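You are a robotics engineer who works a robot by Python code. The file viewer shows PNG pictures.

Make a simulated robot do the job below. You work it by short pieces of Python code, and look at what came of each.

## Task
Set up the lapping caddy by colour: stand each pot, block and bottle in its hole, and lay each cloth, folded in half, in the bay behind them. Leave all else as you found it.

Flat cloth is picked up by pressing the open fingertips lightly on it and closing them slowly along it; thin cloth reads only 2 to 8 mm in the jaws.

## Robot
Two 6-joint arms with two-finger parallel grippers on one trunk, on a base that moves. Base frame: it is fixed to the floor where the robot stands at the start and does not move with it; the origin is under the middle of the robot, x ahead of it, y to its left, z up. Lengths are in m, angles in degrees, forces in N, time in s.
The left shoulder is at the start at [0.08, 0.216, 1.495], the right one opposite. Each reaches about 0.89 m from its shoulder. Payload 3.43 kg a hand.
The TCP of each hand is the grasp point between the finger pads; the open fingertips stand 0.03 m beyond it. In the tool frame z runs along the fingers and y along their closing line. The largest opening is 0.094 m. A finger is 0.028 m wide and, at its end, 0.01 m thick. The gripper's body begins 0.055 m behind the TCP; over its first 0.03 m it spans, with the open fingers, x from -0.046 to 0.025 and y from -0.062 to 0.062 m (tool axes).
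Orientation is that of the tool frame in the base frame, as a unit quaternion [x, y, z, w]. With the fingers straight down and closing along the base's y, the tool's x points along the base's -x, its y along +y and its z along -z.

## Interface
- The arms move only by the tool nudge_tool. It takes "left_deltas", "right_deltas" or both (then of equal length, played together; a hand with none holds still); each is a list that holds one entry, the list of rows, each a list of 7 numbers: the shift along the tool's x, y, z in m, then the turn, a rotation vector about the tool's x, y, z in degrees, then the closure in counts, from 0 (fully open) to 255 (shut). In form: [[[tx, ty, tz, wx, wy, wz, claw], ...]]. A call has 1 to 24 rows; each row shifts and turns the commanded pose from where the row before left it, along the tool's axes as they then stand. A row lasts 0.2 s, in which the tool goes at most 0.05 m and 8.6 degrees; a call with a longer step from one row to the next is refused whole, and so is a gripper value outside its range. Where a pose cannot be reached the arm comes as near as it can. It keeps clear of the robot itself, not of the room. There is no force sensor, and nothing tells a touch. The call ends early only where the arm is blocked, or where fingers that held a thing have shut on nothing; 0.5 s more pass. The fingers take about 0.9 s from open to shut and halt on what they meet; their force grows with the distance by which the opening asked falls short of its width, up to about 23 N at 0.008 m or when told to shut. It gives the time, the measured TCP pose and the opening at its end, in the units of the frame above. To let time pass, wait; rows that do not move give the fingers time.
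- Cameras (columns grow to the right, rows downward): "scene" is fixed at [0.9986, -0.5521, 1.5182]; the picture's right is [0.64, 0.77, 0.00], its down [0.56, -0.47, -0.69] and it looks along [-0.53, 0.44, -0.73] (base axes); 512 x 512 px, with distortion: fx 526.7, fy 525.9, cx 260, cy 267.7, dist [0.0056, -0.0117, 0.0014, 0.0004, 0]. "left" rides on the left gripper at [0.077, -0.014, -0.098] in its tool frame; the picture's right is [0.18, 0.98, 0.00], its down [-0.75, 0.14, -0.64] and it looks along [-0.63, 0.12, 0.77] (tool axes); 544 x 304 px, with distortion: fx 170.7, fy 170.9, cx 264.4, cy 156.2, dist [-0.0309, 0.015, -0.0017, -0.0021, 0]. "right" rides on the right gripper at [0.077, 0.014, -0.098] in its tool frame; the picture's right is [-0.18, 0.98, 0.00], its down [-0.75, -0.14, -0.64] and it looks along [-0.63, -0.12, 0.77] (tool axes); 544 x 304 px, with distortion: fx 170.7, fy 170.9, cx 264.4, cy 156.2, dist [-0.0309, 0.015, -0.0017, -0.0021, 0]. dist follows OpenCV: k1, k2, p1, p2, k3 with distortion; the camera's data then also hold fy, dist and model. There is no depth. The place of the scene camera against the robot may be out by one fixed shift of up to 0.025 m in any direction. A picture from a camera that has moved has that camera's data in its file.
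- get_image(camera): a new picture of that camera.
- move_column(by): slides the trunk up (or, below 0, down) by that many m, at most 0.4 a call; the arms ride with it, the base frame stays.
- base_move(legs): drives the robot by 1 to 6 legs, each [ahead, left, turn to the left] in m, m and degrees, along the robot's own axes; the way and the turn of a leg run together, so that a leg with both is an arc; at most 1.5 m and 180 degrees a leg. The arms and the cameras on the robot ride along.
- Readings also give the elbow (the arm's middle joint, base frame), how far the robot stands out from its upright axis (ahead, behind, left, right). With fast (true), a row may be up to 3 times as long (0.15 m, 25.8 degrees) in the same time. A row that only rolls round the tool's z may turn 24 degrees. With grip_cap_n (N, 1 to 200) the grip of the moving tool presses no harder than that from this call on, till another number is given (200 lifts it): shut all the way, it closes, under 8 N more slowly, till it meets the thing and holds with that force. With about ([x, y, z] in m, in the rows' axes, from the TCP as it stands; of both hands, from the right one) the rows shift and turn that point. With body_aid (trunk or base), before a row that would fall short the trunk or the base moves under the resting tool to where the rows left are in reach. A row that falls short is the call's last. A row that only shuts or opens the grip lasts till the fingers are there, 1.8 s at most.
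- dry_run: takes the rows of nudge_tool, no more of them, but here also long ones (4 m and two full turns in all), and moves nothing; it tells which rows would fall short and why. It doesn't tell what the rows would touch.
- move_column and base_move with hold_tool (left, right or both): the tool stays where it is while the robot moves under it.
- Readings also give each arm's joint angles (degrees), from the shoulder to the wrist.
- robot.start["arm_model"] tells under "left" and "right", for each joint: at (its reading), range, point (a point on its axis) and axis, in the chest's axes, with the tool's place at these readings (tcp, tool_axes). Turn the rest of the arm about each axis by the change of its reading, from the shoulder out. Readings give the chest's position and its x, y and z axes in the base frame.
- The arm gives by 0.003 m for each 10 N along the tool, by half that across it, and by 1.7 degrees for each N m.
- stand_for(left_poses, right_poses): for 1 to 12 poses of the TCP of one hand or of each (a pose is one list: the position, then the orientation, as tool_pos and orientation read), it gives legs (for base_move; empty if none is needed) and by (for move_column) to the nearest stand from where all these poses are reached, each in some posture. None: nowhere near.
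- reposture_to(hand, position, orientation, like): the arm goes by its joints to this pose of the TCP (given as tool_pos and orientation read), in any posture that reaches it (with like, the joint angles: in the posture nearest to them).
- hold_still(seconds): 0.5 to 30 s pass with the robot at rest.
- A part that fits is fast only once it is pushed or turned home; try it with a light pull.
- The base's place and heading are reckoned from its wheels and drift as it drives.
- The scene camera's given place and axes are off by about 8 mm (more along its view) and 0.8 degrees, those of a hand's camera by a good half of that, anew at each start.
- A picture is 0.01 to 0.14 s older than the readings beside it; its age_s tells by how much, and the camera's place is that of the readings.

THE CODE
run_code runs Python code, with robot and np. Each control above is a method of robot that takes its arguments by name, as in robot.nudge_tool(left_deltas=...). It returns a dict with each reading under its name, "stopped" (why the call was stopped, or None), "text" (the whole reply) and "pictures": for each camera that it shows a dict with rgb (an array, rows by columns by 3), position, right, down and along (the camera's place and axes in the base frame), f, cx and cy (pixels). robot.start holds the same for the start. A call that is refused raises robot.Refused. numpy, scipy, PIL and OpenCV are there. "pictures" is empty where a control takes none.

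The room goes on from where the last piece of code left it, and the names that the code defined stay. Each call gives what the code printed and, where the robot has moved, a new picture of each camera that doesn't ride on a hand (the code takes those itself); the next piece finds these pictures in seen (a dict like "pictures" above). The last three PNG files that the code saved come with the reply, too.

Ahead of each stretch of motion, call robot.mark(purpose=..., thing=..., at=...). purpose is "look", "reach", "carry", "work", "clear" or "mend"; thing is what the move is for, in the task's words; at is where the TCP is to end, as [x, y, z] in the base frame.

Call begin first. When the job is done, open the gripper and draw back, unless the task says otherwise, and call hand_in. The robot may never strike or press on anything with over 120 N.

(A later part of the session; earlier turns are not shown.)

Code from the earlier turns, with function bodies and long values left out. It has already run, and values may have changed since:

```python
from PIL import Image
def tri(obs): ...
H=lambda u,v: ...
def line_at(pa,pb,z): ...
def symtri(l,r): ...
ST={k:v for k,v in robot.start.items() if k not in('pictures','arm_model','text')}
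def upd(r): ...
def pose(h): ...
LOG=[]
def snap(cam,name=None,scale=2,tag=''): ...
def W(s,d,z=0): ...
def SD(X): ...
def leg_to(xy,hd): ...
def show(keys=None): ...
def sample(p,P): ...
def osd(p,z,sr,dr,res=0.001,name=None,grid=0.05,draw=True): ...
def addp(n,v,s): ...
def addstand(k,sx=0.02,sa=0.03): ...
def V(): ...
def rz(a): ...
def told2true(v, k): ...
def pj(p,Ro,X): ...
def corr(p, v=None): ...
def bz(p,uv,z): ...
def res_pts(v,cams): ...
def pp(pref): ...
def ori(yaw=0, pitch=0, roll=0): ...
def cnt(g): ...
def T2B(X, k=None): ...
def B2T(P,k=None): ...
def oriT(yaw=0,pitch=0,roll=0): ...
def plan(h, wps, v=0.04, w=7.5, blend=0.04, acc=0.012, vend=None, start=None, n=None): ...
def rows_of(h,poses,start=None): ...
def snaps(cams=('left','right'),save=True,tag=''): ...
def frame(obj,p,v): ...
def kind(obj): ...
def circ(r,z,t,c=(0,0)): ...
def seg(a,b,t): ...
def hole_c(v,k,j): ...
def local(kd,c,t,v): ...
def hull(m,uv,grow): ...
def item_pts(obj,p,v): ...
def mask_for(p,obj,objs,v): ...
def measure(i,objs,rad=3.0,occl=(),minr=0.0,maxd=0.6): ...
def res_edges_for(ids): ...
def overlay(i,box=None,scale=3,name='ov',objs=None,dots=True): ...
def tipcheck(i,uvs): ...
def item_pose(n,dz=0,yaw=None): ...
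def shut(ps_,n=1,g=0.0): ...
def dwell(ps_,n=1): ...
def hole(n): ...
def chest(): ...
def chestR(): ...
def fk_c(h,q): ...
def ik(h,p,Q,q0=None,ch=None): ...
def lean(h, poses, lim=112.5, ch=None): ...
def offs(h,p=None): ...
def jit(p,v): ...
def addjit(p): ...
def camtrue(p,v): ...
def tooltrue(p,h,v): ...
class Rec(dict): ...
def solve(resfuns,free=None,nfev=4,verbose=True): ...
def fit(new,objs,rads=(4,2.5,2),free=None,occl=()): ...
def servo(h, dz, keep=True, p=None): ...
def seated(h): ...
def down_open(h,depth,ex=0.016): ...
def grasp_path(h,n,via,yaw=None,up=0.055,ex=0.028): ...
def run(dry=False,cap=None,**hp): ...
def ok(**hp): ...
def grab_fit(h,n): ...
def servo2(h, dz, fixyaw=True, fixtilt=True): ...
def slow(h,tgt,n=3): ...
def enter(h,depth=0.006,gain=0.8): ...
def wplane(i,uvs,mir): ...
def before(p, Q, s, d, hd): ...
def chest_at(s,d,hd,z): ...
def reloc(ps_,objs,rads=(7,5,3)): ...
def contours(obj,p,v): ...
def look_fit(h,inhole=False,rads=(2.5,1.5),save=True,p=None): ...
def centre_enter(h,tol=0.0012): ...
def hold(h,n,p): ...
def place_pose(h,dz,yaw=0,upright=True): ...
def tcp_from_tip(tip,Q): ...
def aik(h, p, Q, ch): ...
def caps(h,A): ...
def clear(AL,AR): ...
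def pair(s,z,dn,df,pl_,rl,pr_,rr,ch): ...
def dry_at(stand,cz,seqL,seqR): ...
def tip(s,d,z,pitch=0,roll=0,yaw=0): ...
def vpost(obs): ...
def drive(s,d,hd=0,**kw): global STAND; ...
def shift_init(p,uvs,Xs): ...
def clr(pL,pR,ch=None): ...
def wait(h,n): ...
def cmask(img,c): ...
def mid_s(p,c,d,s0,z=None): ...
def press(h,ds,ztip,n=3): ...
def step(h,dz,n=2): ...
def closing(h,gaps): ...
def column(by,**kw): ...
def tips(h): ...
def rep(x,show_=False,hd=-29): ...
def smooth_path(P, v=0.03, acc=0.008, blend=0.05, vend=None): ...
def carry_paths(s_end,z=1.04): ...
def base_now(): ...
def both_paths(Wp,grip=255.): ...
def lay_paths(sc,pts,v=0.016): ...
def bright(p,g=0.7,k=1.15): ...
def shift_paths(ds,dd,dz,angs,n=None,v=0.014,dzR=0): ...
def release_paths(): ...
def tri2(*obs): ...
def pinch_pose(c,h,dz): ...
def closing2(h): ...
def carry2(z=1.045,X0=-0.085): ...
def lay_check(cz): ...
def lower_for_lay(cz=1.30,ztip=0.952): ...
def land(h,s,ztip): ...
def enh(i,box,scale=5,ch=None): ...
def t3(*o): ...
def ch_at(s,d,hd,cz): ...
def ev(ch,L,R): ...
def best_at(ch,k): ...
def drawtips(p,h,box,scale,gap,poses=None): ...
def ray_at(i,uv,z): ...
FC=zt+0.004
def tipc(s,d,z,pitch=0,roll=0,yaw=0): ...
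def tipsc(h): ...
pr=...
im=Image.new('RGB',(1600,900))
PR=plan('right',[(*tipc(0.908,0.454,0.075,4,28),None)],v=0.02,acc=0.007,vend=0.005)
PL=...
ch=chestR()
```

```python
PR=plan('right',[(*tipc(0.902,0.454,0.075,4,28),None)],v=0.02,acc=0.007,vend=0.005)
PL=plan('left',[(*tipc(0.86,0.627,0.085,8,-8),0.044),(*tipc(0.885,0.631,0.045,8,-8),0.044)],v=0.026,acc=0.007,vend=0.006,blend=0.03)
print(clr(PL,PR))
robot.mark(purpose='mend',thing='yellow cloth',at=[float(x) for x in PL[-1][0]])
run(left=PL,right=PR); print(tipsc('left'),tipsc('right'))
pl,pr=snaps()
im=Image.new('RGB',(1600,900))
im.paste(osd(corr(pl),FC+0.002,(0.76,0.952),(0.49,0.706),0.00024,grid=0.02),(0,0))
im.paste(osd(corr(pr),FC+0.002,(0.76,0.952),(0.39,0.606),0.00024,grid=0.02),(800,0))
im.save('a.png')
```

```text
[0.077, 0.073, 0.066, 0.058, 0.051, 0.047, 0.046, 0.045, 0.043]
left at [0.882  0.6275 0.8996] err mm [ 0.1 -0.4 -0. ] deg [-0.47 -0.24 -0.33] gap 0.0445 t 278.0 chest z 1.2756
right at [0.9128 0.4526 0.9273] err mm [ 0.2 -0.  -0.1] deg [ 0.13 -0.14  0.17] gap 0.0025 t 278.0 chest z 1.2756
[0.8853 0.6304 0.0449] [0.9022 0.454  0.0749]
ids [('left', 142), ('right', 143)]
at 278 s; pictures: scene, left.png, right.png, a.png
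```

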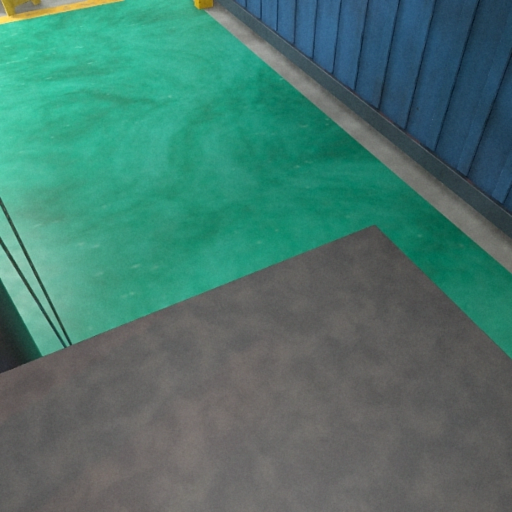

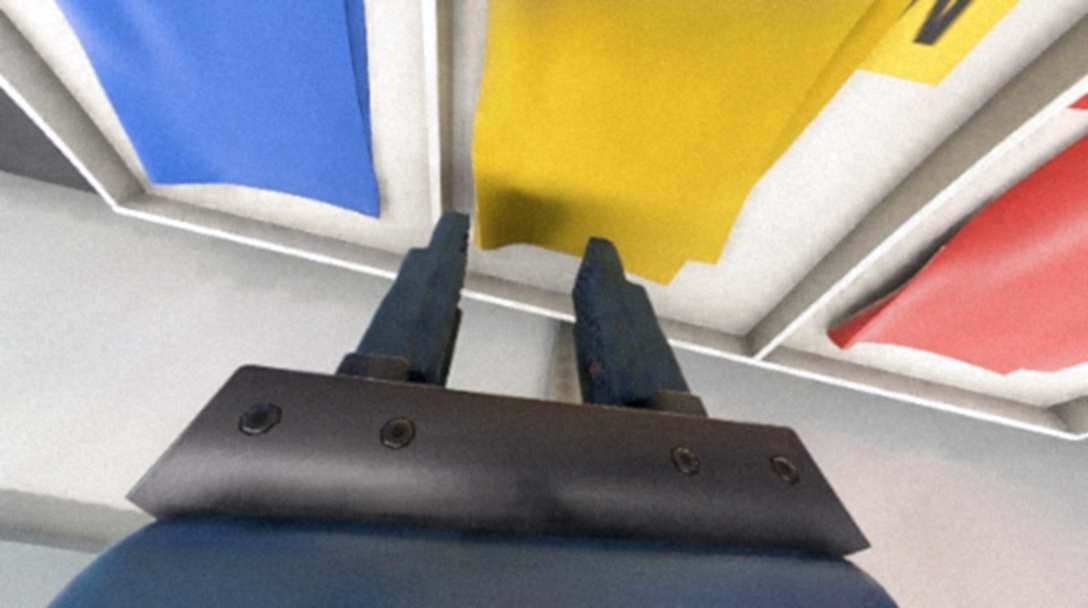

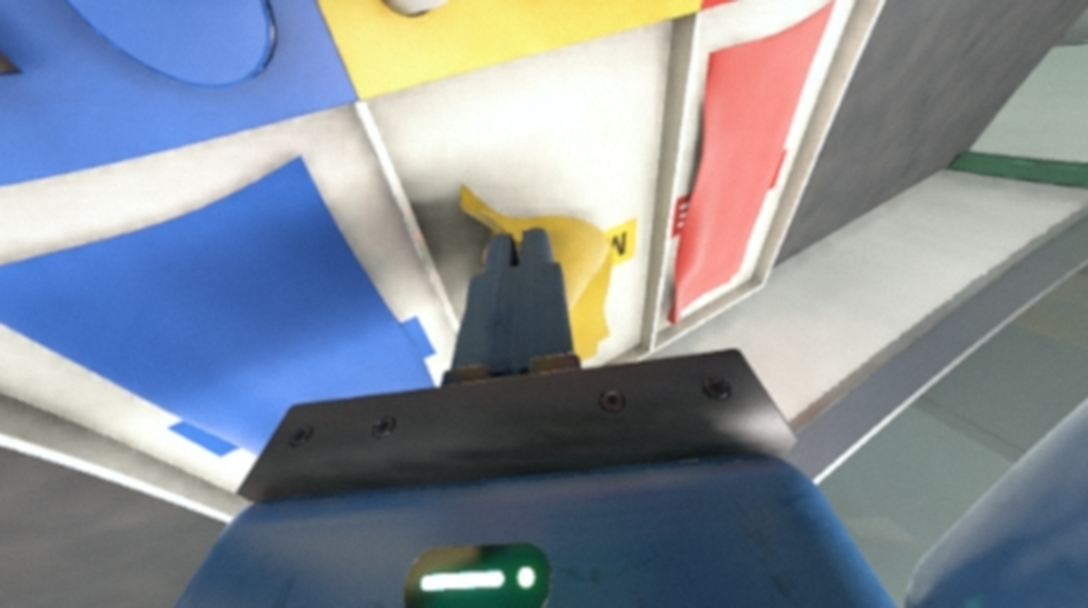

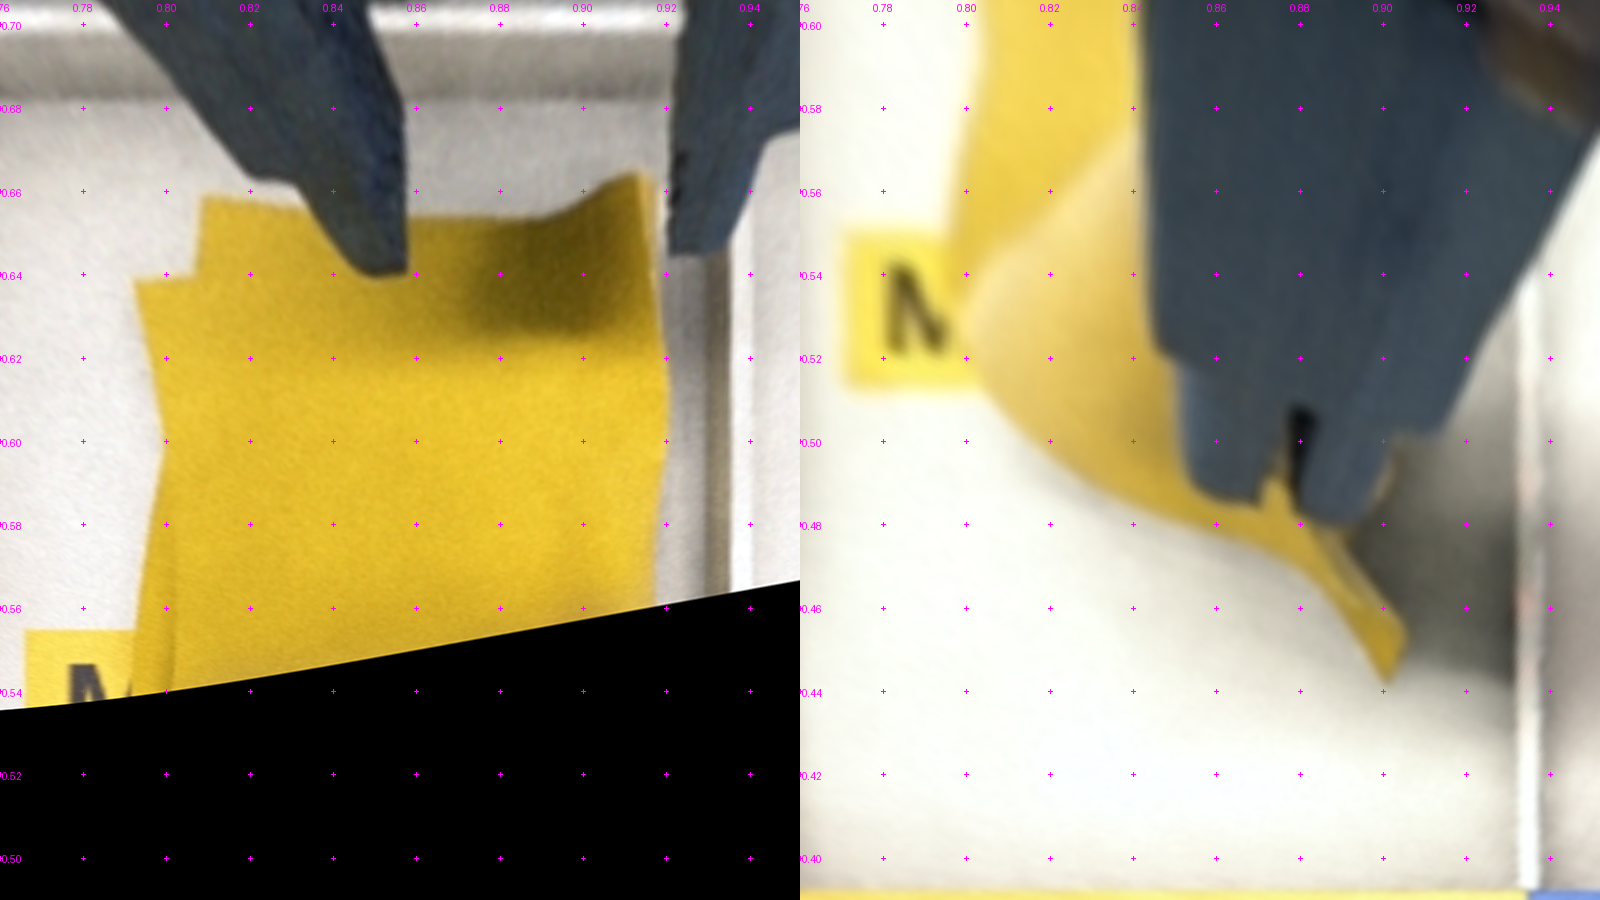

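```python
LA=(8,-5)
def Lp(s,z,g): return (*tipc(s,0.632,z,*LA),cnt(g))
PL=plan('left',[(*tipc(0.8925,0.632,0.026,*LA),0.05),(*tipc(0.893,0.632,0.0072,*LA),0.05)],v=0.012,acc=0.005,vend=0.002,blend=0.01)
def closeL(gs): return [Lp(0.893+(0.05-g)*0.33,0.005+g/2*np.sin(np.radians(5)),g) for g in gs]
PL+=closeL([0.05,0.044,0.038,0.032])
ch=chestR(); print(len(PL),clr(PL,[(*pose('right'),0)]),max(aik('left',*x[:2],ch)['D'] for x in PL+closeL([0.0])))
if ok(left=PL):
    robot.mark(purpose='mend',thing='yellow cloth',at=[float(x) for x in closeL([0.0])[-1][0]])
    run(left=PL); print(tipsc('left'))
    pl,=snaps(['left'])
    osd(corr(pl),FC+0.002,(0.76,0.952),(0.52,0.706),0.00024,name='a',grid=0.02)
```

```text
10 [0.042, 0.039, 0.038, 0.035, 0.034, 0.033, 0.033, 0.032, 0.031, 0.03] 0.6751900608544635
10 rows: every row is in reach
left at [0.8967 0.6288 0.8608] err mm [-0.2 -0.1 -0.4] deg [-0.27  0.34  0.  ] gap 0.0304 t 280.3 chest z 1.2756
[0.8986 0.6318 0.006 ]
ids [('left', 144)]
at 280 s; pictures: scene, left.png, a.png
```

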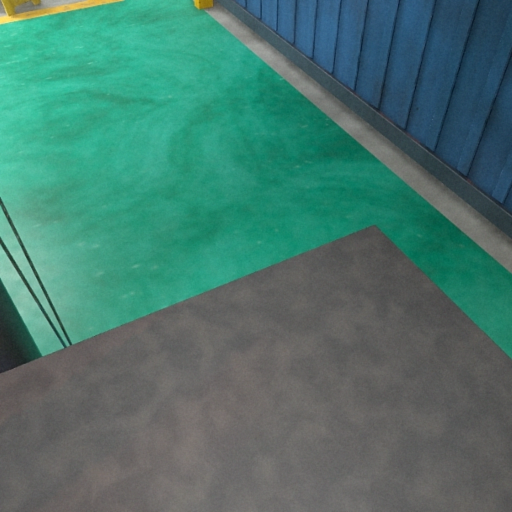

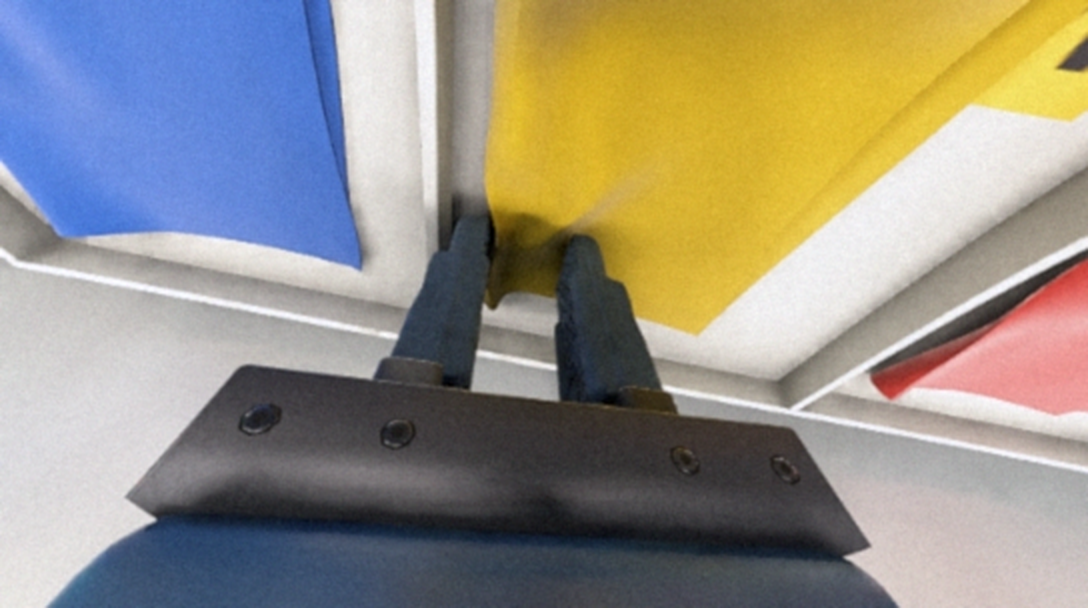

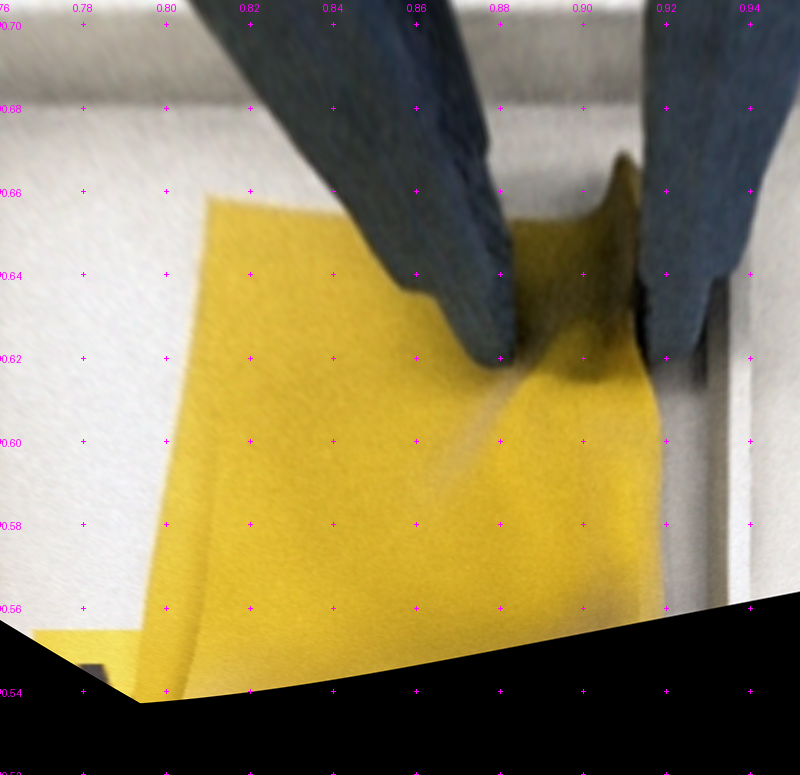

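```python
def closeL2(gs): return [Lp(0.899+(0.032-g)*0.22,0.005+g/2*np.sin(np.radians(5)),g) for g in gs]
PL=closeL2([0.025,0.019,0.013,0.007,0.0,0.0])
print(max(aik('left',*x[:2],chestR())['D'] for x in PL))
run(left=PL); print(tipsc('left'),ST['left_finger_gap'])
pl,=snaps(['left'])
osd(corr(pl),FC+0.002,(0.76,0.952),(0.52,0.706),0.00024,name='a',grid=0.02)
```

```text
0.6741576097595676
left at [0.9035 0.6289 0.861 ] err mm [-0.5  0.   1.2] deg [ 0.21  0.15 -0.  ] gap 0.0041 t 281.6 chest z 1.2756
[0.9054 0.6321 0.0062] 0.0041
ids [('left', 145)]
at 282 s; pictures: scene, left.png, a.png
```

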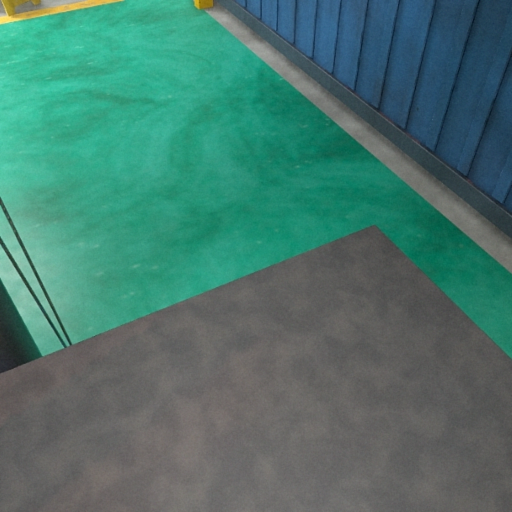

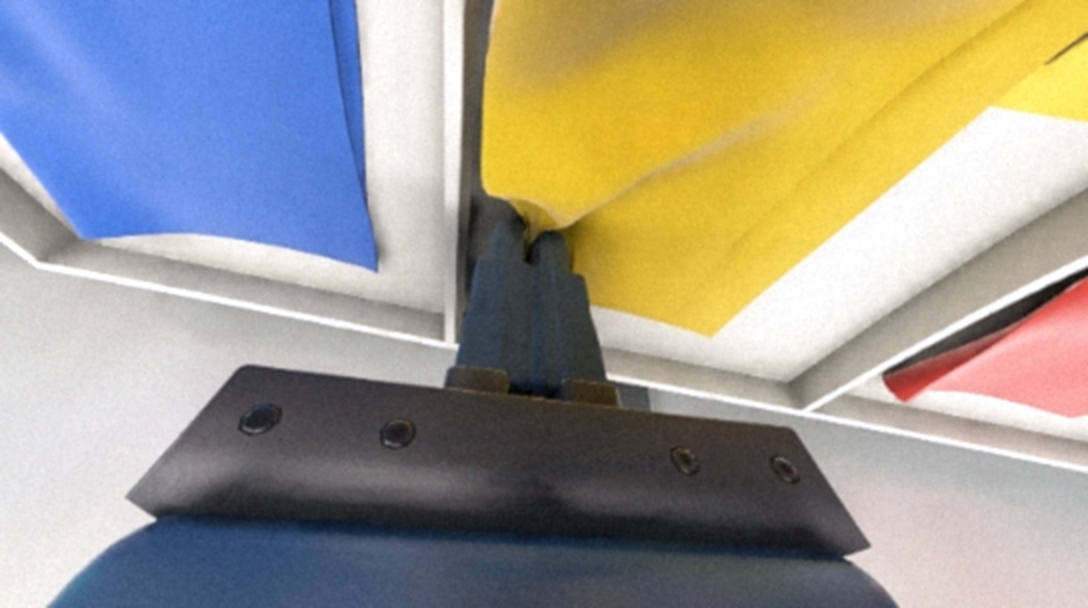

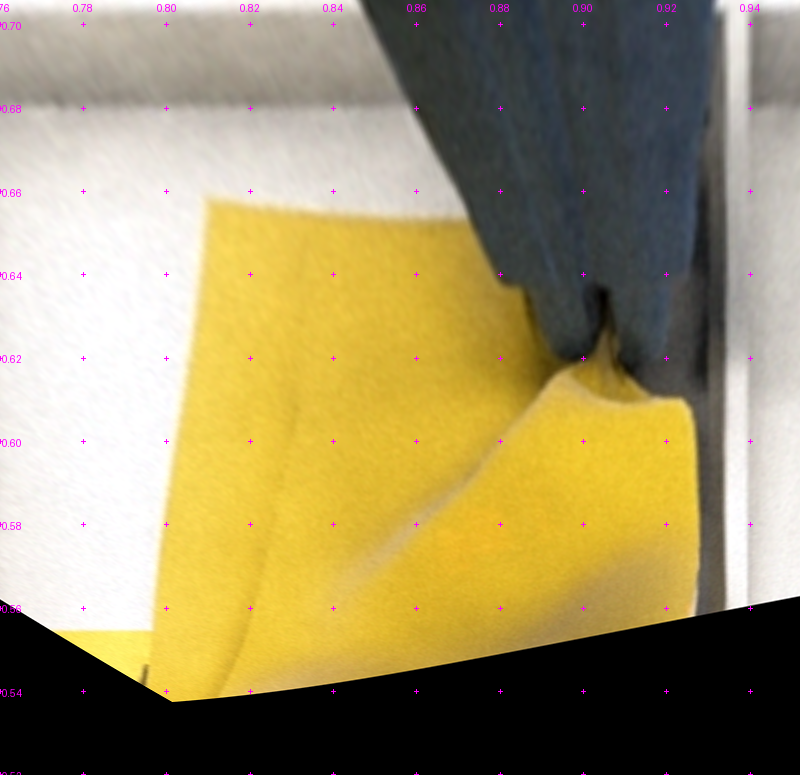

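```python
ch=chestR()
def ev2(L,R):
    A=aik('left',*tipc(*L),ch); B=aik('right',*tipc(*R),ch); return [round(float(x),3) for x in (A['D'],B['D'],A['wb'],B['wb'],B['j1'],clear(A,B))]
for la in[(4,-4),(8,-4),(8,-8),(12,-8)]:
  for ra in[(3,30),(6,30),(6,34),(6,24)]:
    print(la,ra,ev2((0.778,0.633,0.112,*la),(0.786,0.422,0.147,*ra)),ev2((0.778,0.636,0.073,*la),(0.786,0.422,0.078,*ra)),ev2((0.853,0.636,0.012,*la),(0.86,0.422,0.016,*ra)))
```

```text
(4, -4) (3, 30) [0.629, 0.632, 106.967, 101.369, 40.282, 0.007] [0.64, 0.647, 101.028, 92.833, 40.282, 0.033] [0.673, 0.656, 84.538, 89.015, 33.498, 0.073]
(4, -4) (6, 30) [0.629, 0.622, 106.967, 100.548, 40.471, 0.008] [0.64, 0.637, 101.028, 92.113, 40.471, 0.034] [0.673, 0.647, 84.538, 88.431, 33.576, 0.076]
(4, -4) (6, 34) [0.629, 0.622, 106.967, 99.513, 39.221, 0.016] [0.64, 0.638, 101.028, 91.261, 39.221, 0.041] [0.673, 0.65, 84.538, 87.842, 32.295, 0.079]
(4, -4) (6, 24) [0.629, 0.624, 106.967, 101.974, 42.42, -0.004] [0.64, 0.638, 101.028, 93.316, 42.42, 0.024] [0.673, 0.644, 84.538, 89.309, 35.588, 0.073]
(8, -4) (3, 30) [0.614, 0.632, 105.901, 101.369, 40.282, 0.003] [0.625, 0.647, 100.116, 92.833, 40.282, 0.025] [0.66, 0.656, 85.799, 89.015, 33.498, 0.064]
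(8, -4) (6, 30) [0.614, 0.622, 105.901, 100.548, 40.471, 0.003] [0.625, 0.637, 100.116, 92.113, 40.471, 0.026] [0.66, 0.647, 85.799, 88.431, 33.576, 0.068]
(8, -4) (6, 34) [0.614, 0.622, 105.901, 99.513, 39.221, 0.011] [0.625, 0.638, 100.116, 91.261, 39.221, 0.033] [0.66, 0.65, 85.799, 87.842, 32.295, 0.071]
(8, -4) (6, 24) [0.614, 0.624, 105.901, 101.974, 42.42, -0.009] [0.625, 0.638, 100.116, 93.316, 42.42, 0.016] [0.66, 0.644, 85.799, 89.309, 35.588, 0.064]
(8, -8) (3, 30) [0.612, 0.632, 105.519, 101.369, 40.282, 0.013] [0.623, 0.647, 99.767, 92.833, 40.282, 0.032] [0.656, 0.656, 85.709, 89.015, 33.498, 0.069]
(8, -8) (6, 30) [0.612, 0.622, 105.519, 100.548, 40.471, 0.013] [0.623, 0.637, 99.767, 92.113, 40.471, 0.033] [0.656, 0.647, 85.709, 88.431, 33.576, 0.072]
(8, -8) (6, 34) [0.612, 0.622, 105.519, 99.513, 39.221, 0.021] [0.623, 0.638, 99.767, 91.261, 39.221, 0.04] [0.656, 0.65, 85.709, 87.842, 32.295, 0.075]
(8, -8) (6, 24) [0.612, 0.624, 105.519, 101.974, 42.42, 0.002] [0.623, 0.638, 99.767, 93.316, 42.42, 0.022] [0.656, 0.644, 85.709, 89.309, 35.588, 0.067]
(12, -8) (3, 30) [0.597, 0.632, 103.896, 101.369, 40.282, 0.01] [0.609, 0.647, 98.189, 92.833, 40.282, 0.027] [0.643, 0.656, 84.987, 89.015, 33.498, 0.061]
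(12, -8) (6, 30) [0.597, 0.622, 103.896, 100.548, 40.471, 0.011] [0.609, 0.637, 98.189, 92.113, 40.471, 0.028] [0.643, 0.647, 84.987, 88.431, 33.576, 0.064]
(12, -8) (6, 34) [0.597, 0.622, 103.896, 99.513, 39.221, 0.019] [0.609, 0.638, 98.189, 91.261, 39.221, 0.035] [0.643, 0.65, 84.987, 87.842, 32.295, 0.068]
(12, -8) (6, 24) [0.597, 0.624, 103.896, 101.974, 42.42, -0.001] [0.609, 0.638, 98.189, 93.316, 42.42, 0.017] [0.643, 0.644, 84.987, 89.309, 35.588, 0.058]
at 282 s; pictures: none, as the robot has not moved
```

```python
for la in[(7,-10),(7,-14)]:
  for ra in[(0,34),(3,34),(0,38),(3,38)]:
    print(la,ra,ev2((0.776,0.633,0.112,*la),(0.788,0.422,0.147,*ra)),ev2((0.776,0.636,0.073,*la),(0.788,0.422,0.078,*ra)),ev2((0.853,0.636,0.012,*la),(0.86,0.422,0.016,*ra)))
```

```text
(7, -10) (0, 34) [0.614, 0.641, 105.719, 101.227, 38.723, 0.03] [0.625, 0.656, 99.969, 92.669, 38.723, 0.048] [0.658, 0.668, 85.639, 88.413, 32.189, 0.073]
(7, -10) (3, 34) [0.614, 0.631, 105.719, 100.558, 38.877, 0.03] [0.625, 0.647, 99.969, 92.215, 38.877, 0.048] [0.658, 0.659, 85.639, 88.403, 32.241, 0.076]
(7, -10) (0, 38) [0.614, 0.64, 105.719, 100.278, 37.571, 0.038] [0.625, 0.657, 99.969, 91.927, 37.571, 0.055] [0.658, 0.67, 85.639, 87.706, 31.009, 0.076]
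(7, -10) (3, 38) [0.614, 0.631, 105.719, 99.535, 37.701, 0.038] [0.625, 0.648, 99.969, 91.4, 37.701, 0.055] [0.658, 0.662, 85.639, 87.774, 31.041, 0.08]
(7, -14) (0, 34) [0.613, 0.641, 105.212, 101.227, 38.723, 0.04] [0.624, 0.656, 99.514, 92.669, 38.723, 0.056] [0.655, 0.668, 85.357, 88.413, 32.189, 0.076]
(7, -14) (3, 34) [0.613, 0.631, 105.212, 100.558, 38.877, 0.04] [0.624, 0.647, 99.514, 92.215, 38.877, 0.056] [0.655, 0.659, 85.357, 88.403, 32.241, 0.081]
(7, -14) (0, 38) [0.613, 0.64, 105.212, 100.278, 37.571, 0.048] [0.624, 0.657, 99.514, 91.927, 37.571, 0.063] [0.655, 0.67, 85.357, 87.706, 31.009, 0.079]
(7, -14) (3, 38) [0.613, 0.631, 105.212, 99.535, 37.701, 0.048] [0.624, 0.648, 99.514, 91.4, 37.701, 0.063] [0.655, 0.662, 85.357, 87.774, 31.041, 0.085]
at 282 s; pictures: none, as the robot has not moved
```

```python
def two(way,v=0.02,acc=0.006,blend=0.03,vend=0.005):
    Wp=smooth_path(way,v=v,acc=acc,blend=blend,vend=vend)
    return {'left':[(*tipc(*w[0:5]),255.) for w in Wp],'right':[(*tipc(*w[5:10]),255.) for w in Wp]}
def chk(P2):
    ch=chestR(); print('clear',min(clr(P2['left'],P2['right'])),'D',[round(max(aik(h,*x[:2],ch)['D'] for x in P2[h]),3) for h in P2],'sep',np.round([np.linalg.norm(a[0]+a[1].apply([0,0,.0225])-b[0]-b[1].apply([0,0,.0225])) for a,b in zip(P2['left'],P2['right'])],3)); return ok(**P2)
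P2=two([[*tipsc('left'),8,-5,*tipsc('right'),4,28],[0.892,0.634,0.07,8,-7,0.888,0.432,0.125,4,31],[0.835,0.634,0.115,7,-10,0.84,0.423,0.15,2,34],[0.777,0.633,0.112,7,-10,0.789,0.422,0.147,2,34]])
if chk(P2):
    robot.mark(purpose='mend',thing='yellow cloth',at=[float(x) for x in P2['left'][-1][0]])
    run(**P2); print(tipsc('left'),tipsc('right'))
    pl,pr=snaps()
    enh(pr['id'],(170,20,320,170),6).save('a.png')
```

```text
clear 0.028 D [np.float64(0.672), np.float64(0.659)] sep [0.193 0.196 0.2   0.205 0.208 0.211 0.212 0.213 0.214 0.214 0.214 0.214 0.214]
13 rows: every row is in reach
left at [0.7731 0.6309 0.9656] err mm [ 0.1  0.6 -1. ] deg [ 0.02 -0.04 -0.13] gap 0.0032 t 284.6 chest z 1.2756
right at [0.8015 0.4219 0.998 ] err mm [-0.1  0.5 -0.2] deg [-0.2   0.21 -0.09] gap 0.0025 t 284.6 chest z 1.2756
[0.7771 0.6336 0.111 ] [0.7889 0.4225 0.1468]
ids [('left', 146), ('right', 147)]
at 286 s; pictures: scene, left.png, right.png, a.png
```

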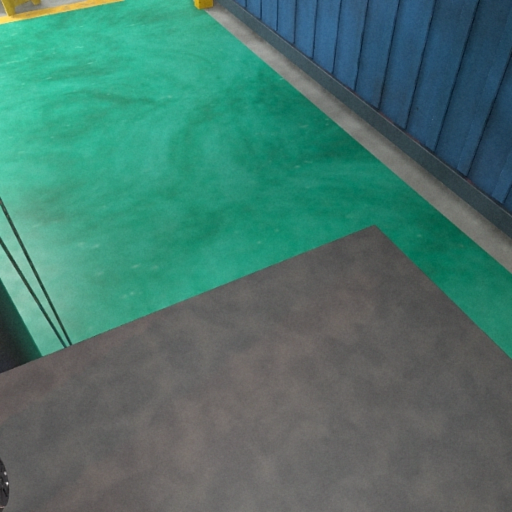

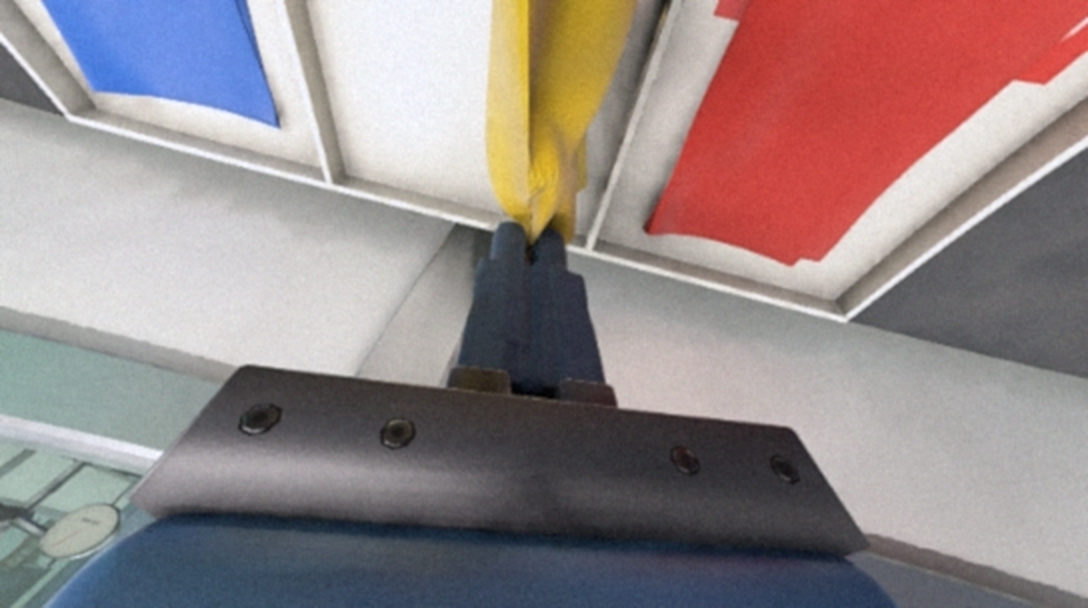

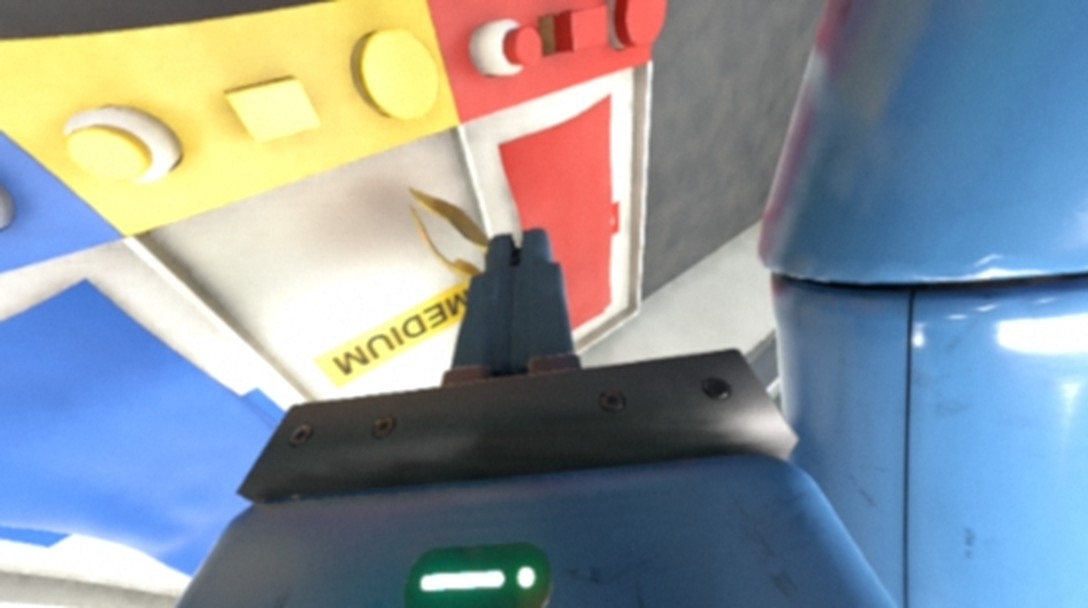

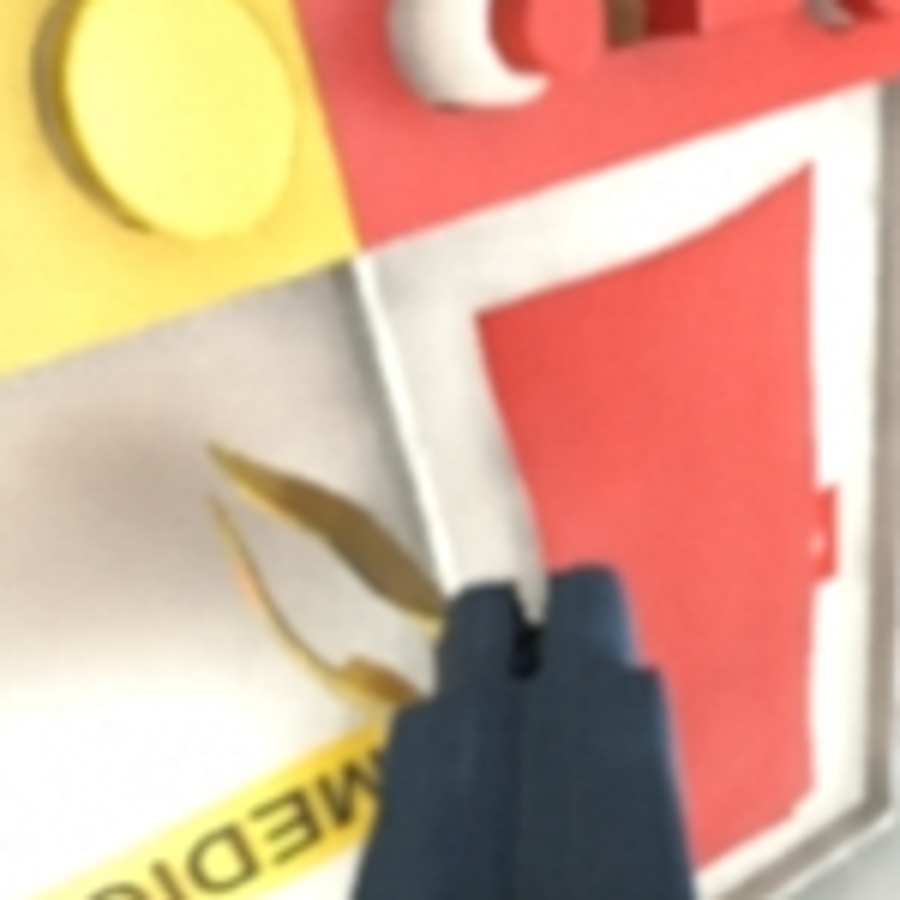

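```python
for z in (0.002,0.015,0.03,0.05,0.07,0.09,0.11): print(z,'low corner',bz(pr,(204.7,101.7),FC+z)[:2],'up corner',bz(pr,(204,93.2),FC+z)[:2],'low edge',bz(pr,(216,125),FC+z)[:2],bz(pr,(226,135),FC+z)[:2],'up edge',bz(pr,(242,124),FC+z)[:2])
enh(pl['id'],(220,0,340,140),7).save('a.png')
for z in (0.002,0.015,0.04,0.07): print(z,[bz(pl,H(*q),FC+z)[:2] for q in[(488,130),(492,5),(630,5),(586,185),(572,243)]])
```

```text
0.002 low corner [0.7966 0.4323] up corner [0.7928 0.4208] low edge [0.7943 0.4736] [0.7848 0.4987] up edge [0.7503 0.4932]
0.015 low corner [0.7992 0.4278] up corner [0.7956 0.4169] low edge [0.797 0.467] [0.788  0.4908] up edge [0.7552 0.4856]
0.03 low corner [0.8021 0.4225] up corner [0.7988 0.4123] low edge [0.8001 0.4594] [0.7916 0.4818] up edge [0.7609 0.4768]
0.05 low corner [0.8061 0.4156] up corner [0.803  0.4063] low edge [0.8042 0.4492] [0.7965 0.4697] up edge [0.7684 0.4651]
0.07 low corner [0.8101 0.4086] up corner [0.8073 0.4002] low edge [0.8084 0.4391] [0.8014 0.4576] up edge [0.776  0.4535]
0.09 low corner [0.814  0.4017] up corner [0.8115 0.3941] low edge [0.8125 0.4289] [0.8062 0.4454] up edge [0.7835 0.4418]
0.11 low corner [0.818  0.3947] up corner [0.8157 0.388 ] low edge [0.8166 0.4187] [0.8111 0.4333] up edge [0.791  0.4301]
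0.002 [array([0.824 , 0.6289]), array([0.8266, 0.5709]), array([0.7611, 0.5588]), array([0.7567, 0.647 ]), array([0.7542, 0.6923])]
0.015 [array([0.8207, 0.6241]), array([0.8231, 0.5697]), array([0.7616, 0.5583]), array([0.7574, 0.6412]), array([0.7551, 0.6837])]
0.04 [array([0.8143, 0.615 ]), array([0.8165, 0.5672]), array([0.7624, 0.5572]), array([0.7588, 0.63  ]), array([0.7568, 0.6673])]
0.07 [array([0.8067, 0.604 ]), array([0.8085, 0.5642]), array([0.7635, 0.5559]), array([0.7605, 0.6165]), array([0.7588, 0.6476])]
at 286 s; pictures: a.png
```

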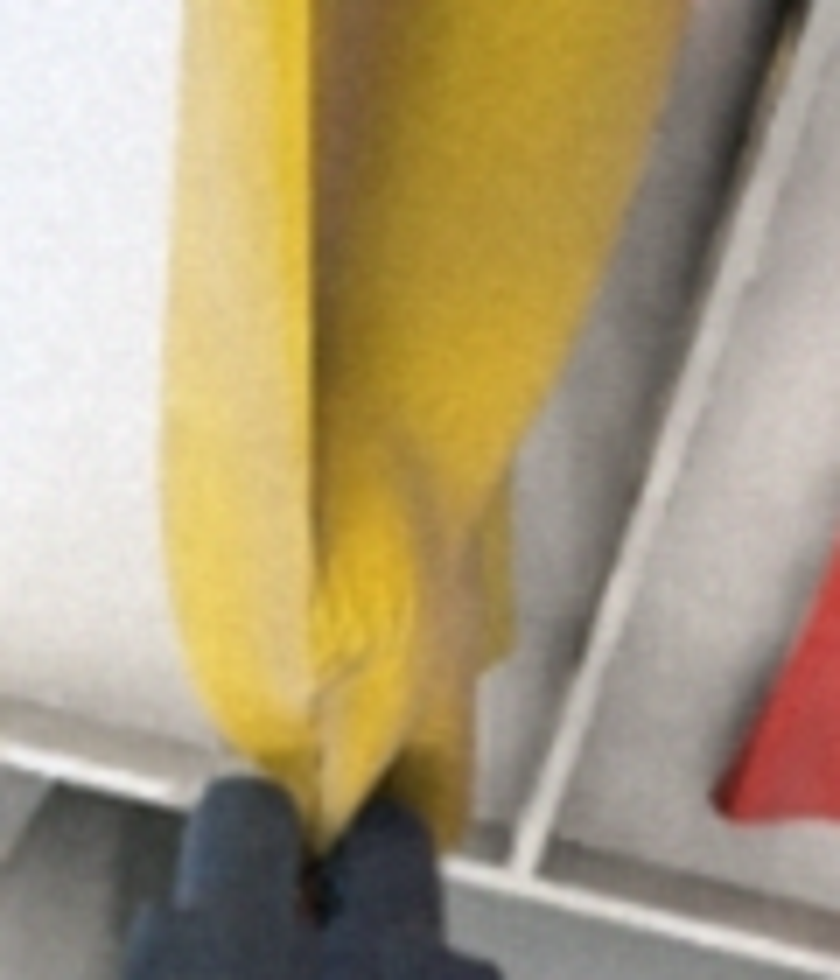

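```python
P2=two([[*tipsc('left'),7,-10,*tipsc('right'),2,34],[0.742,0.622,0.113,7,-14,0.752,0.411,0.149,2,36],[0.778,0.625,0.093,7,-11,0.80,0.414,0.118,2,34],[0.823,0.63,0.079,7,-6,0.865,0.42,0.085,2,30]],v=0.013,blend=0.012)
if chk(P2):
    robot.mark(purpose='mend',thing='yellow cloth',at=[float(x) for x in P2['left'][-1][0]])
    run(**P2); print(tipsc('left'),tipsc('right'))
    pl,pr=snaps()
    im=Image.new('RGB',(1600,900))
    im.paste(osd(corr(pl),FC+0.002,(0.73,0.922),(0.49,0.706),0.00024,grid=0.02),(0,0))
    im.paste(osd(corr(pr),FC+0.002,(0.73,0.922),(0.38,0.596),0.00024,grid=0.02),(800,0))
    im.save('a.png')
```

```text
clear 0.03 D [np.float64(0.629), np.float64(0.636)] sep [0.214 0.214 0.214 0.214 0.214 0.214 0.214 0.213 0.213 0.214 0.214 0.214]
12 rows: every row is in reach
left at [0.8207 0.6272 0.9332] err mm [ 0.  -0.1 -0.6] deg [-0.03 -0.35 -0.02] gap 0.0032 t 288.9 chest z 1.2756
right at [0.8771 0.419  0.937 ] err mm [ 0.9 -0.3 -0.1] deg [-0.11  0.24  0.18] gap 0.0025 t 288.9 chest z 1.2756
[0.8232 0.6299 0.0784] [0.8658 0.4196 0.085 ]
ids [('left', 148), ('right', 149)]
at 289 s; pictures: scene, left.png, right.png, a.png
```

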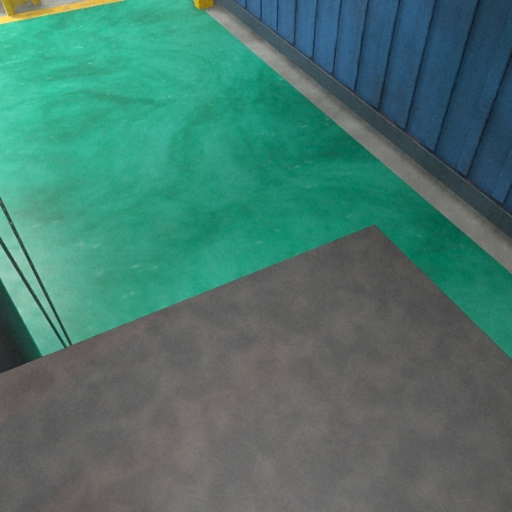

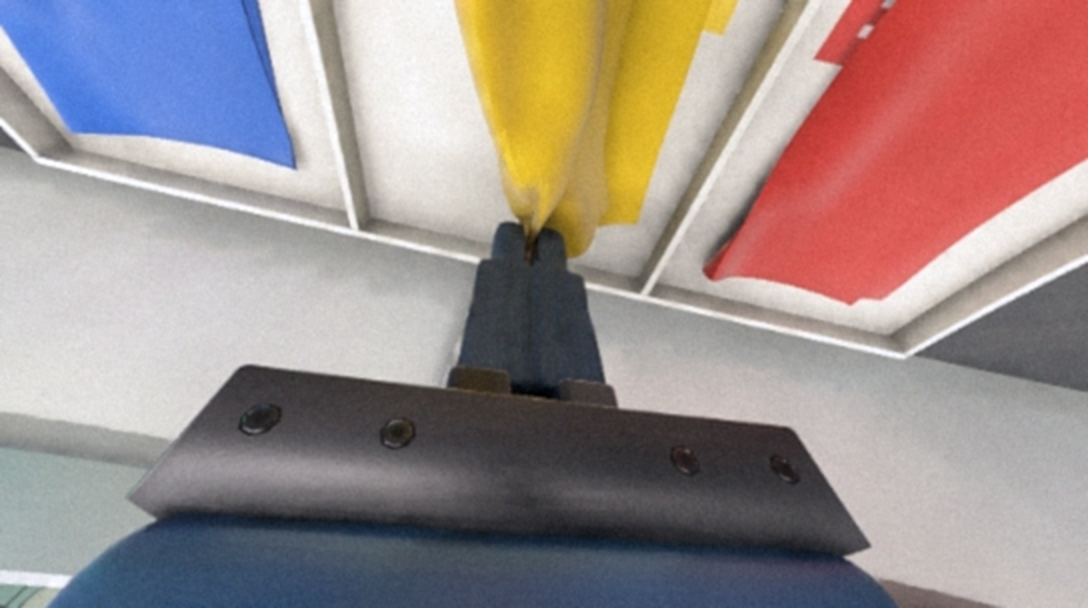

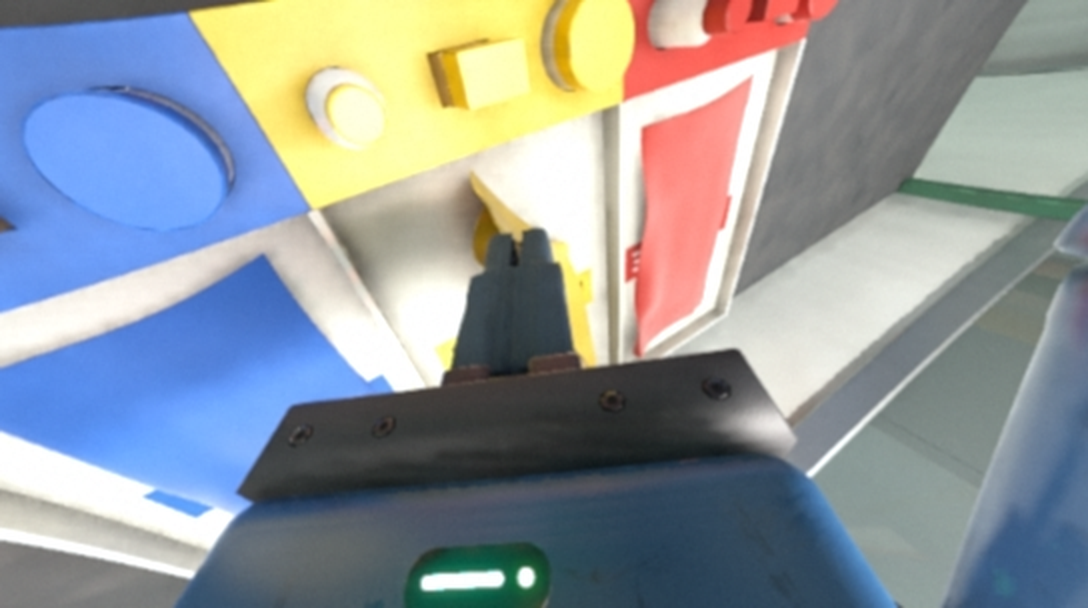

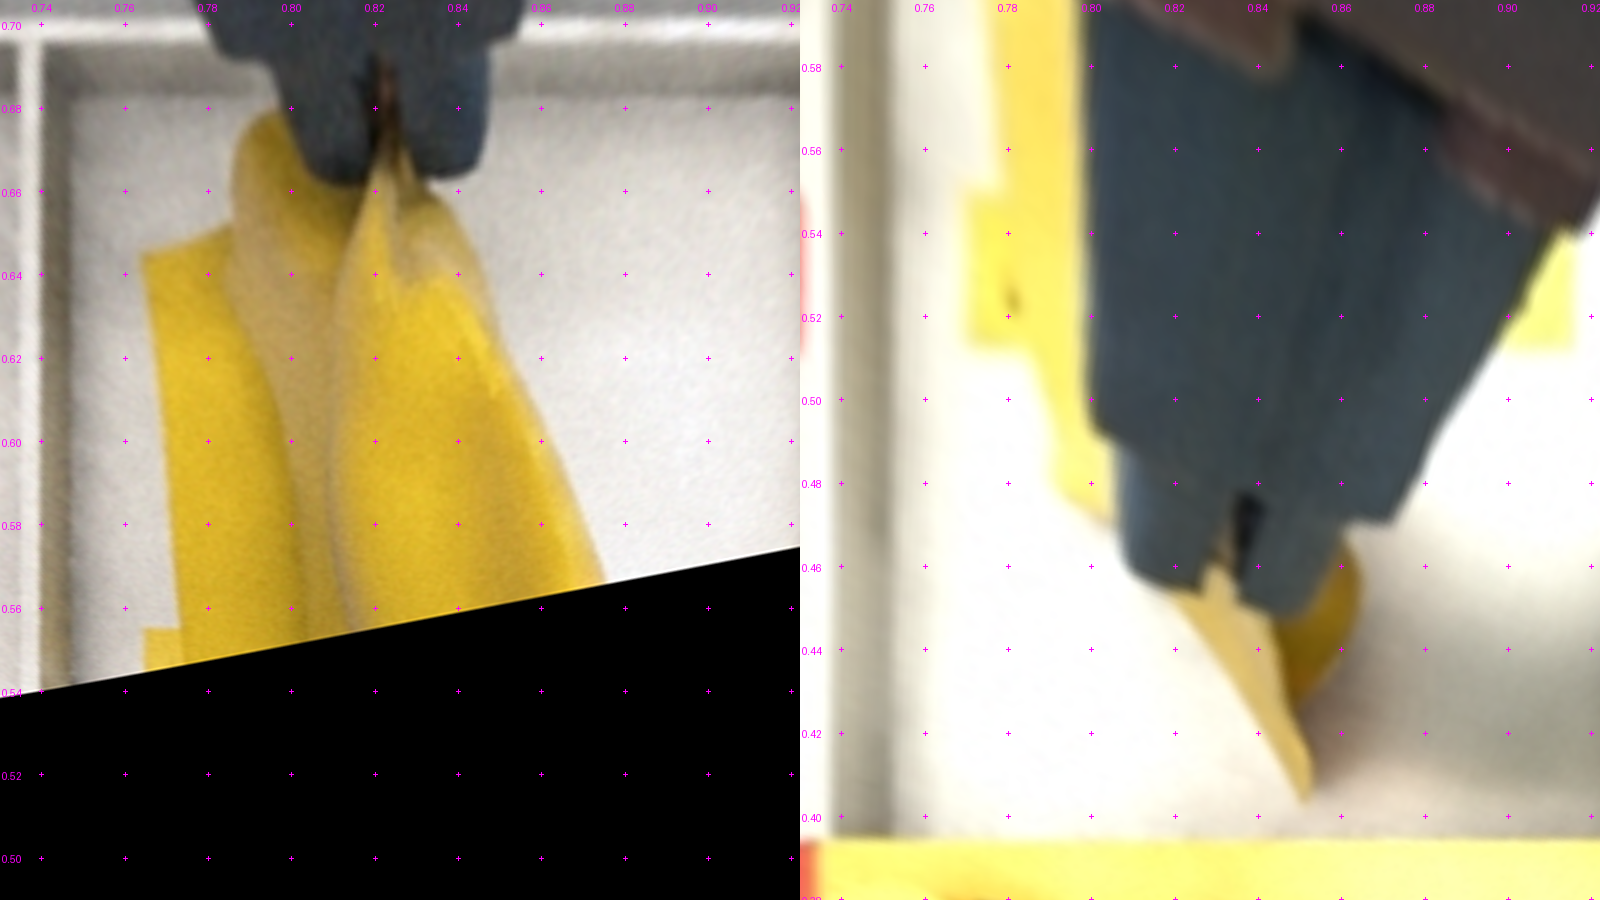

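```python
a=LOG[149]['rgb'].astype(float); box=(220,70,310,160)
im=Image.new('RGB',(1620,810))
im.paste(enh(149,box,9),(0,0))
g=((a/255)**3*255).astype(np.uint8); im.paste(Image.fromarray(g).crop(box).resize((810,810),Image.BICUBIC),(810,0)); im.save('a.png')
```

```text
at 289 s; pictures: a.png
```

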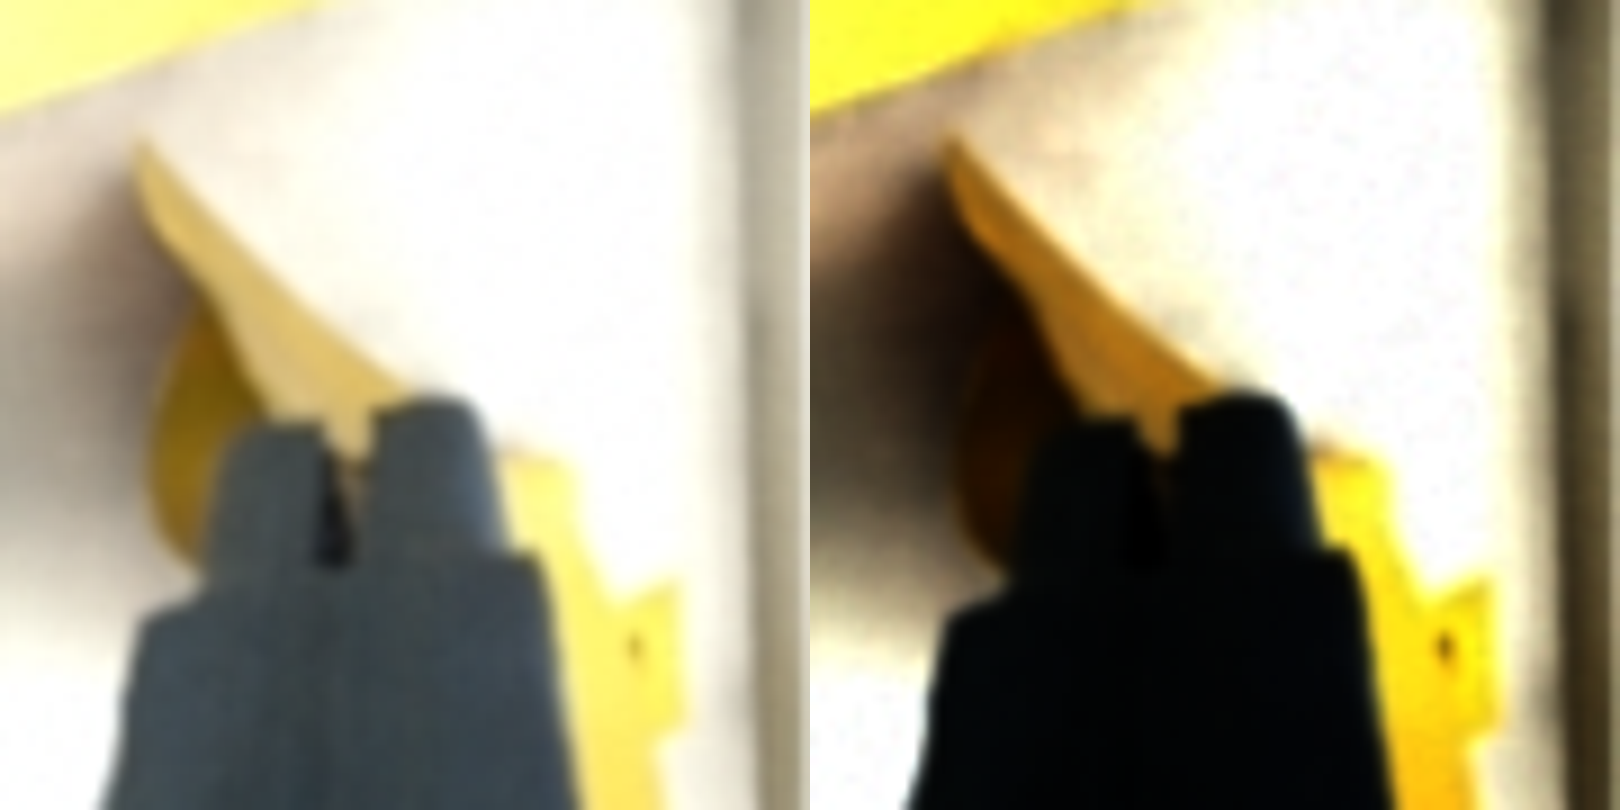

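```python
P2=two([[*tipsc('left'),7,-6,*tipsc('right'),2,30],[0.795,0.632,0.11,4,-9,0.815,0.416,0.132,3,32],[0.755,0.633,0.119,1,-11,0.758,0.414,0.149,3,35]],v=0.02,blend=0.03)
if chk(P2):
    robot.mark(purpose='mend',thing='yellow cloth',at=[float(x) for x in P2['left'][-1][0]])
    run(**P2); print(tipsc('left'),tipsc('right'),np.linalg.norm(tipsc('left')-tipsc('right')))
    pl,pr=snaps()
    im=Image.new('RGB',(1600,900)); im.paste(enh(pr['id'],(170,50,300,180),6),(800,0)); im.paste(enh(pl['id'],(210,0,340,150),6),(0,0)); im.save('a.png')
```

```text
clear 0.024 D [np.float64(0.633), np.float64(0.634)] sep [0.215 0.216 0.217 0.219 0.22  0.221 0.221]
7 rows: every row is in reach
left at [0.7509 0.6327 0.9744] err mm [0.1 0.1 0.7] deg [-0.12 -0.1  -0.19] gap 0.0032 t 290.8 chest z 1.2756
right at [0.7701 0.4132 1.0004] err mm [-0.8  0.1  0.4] deg [ 0.03 -0.09  0.2 ] gap 0.0025 t 290.8 chest z 1.2756
[0.7552 0.6331 0.1197] [0.7572 0.4141 0.1494] 0.22097287440963603
ids [('left', 150), ('right', 151)]
at 292 s; pictures: scene, left.png, right.png, a.png
```

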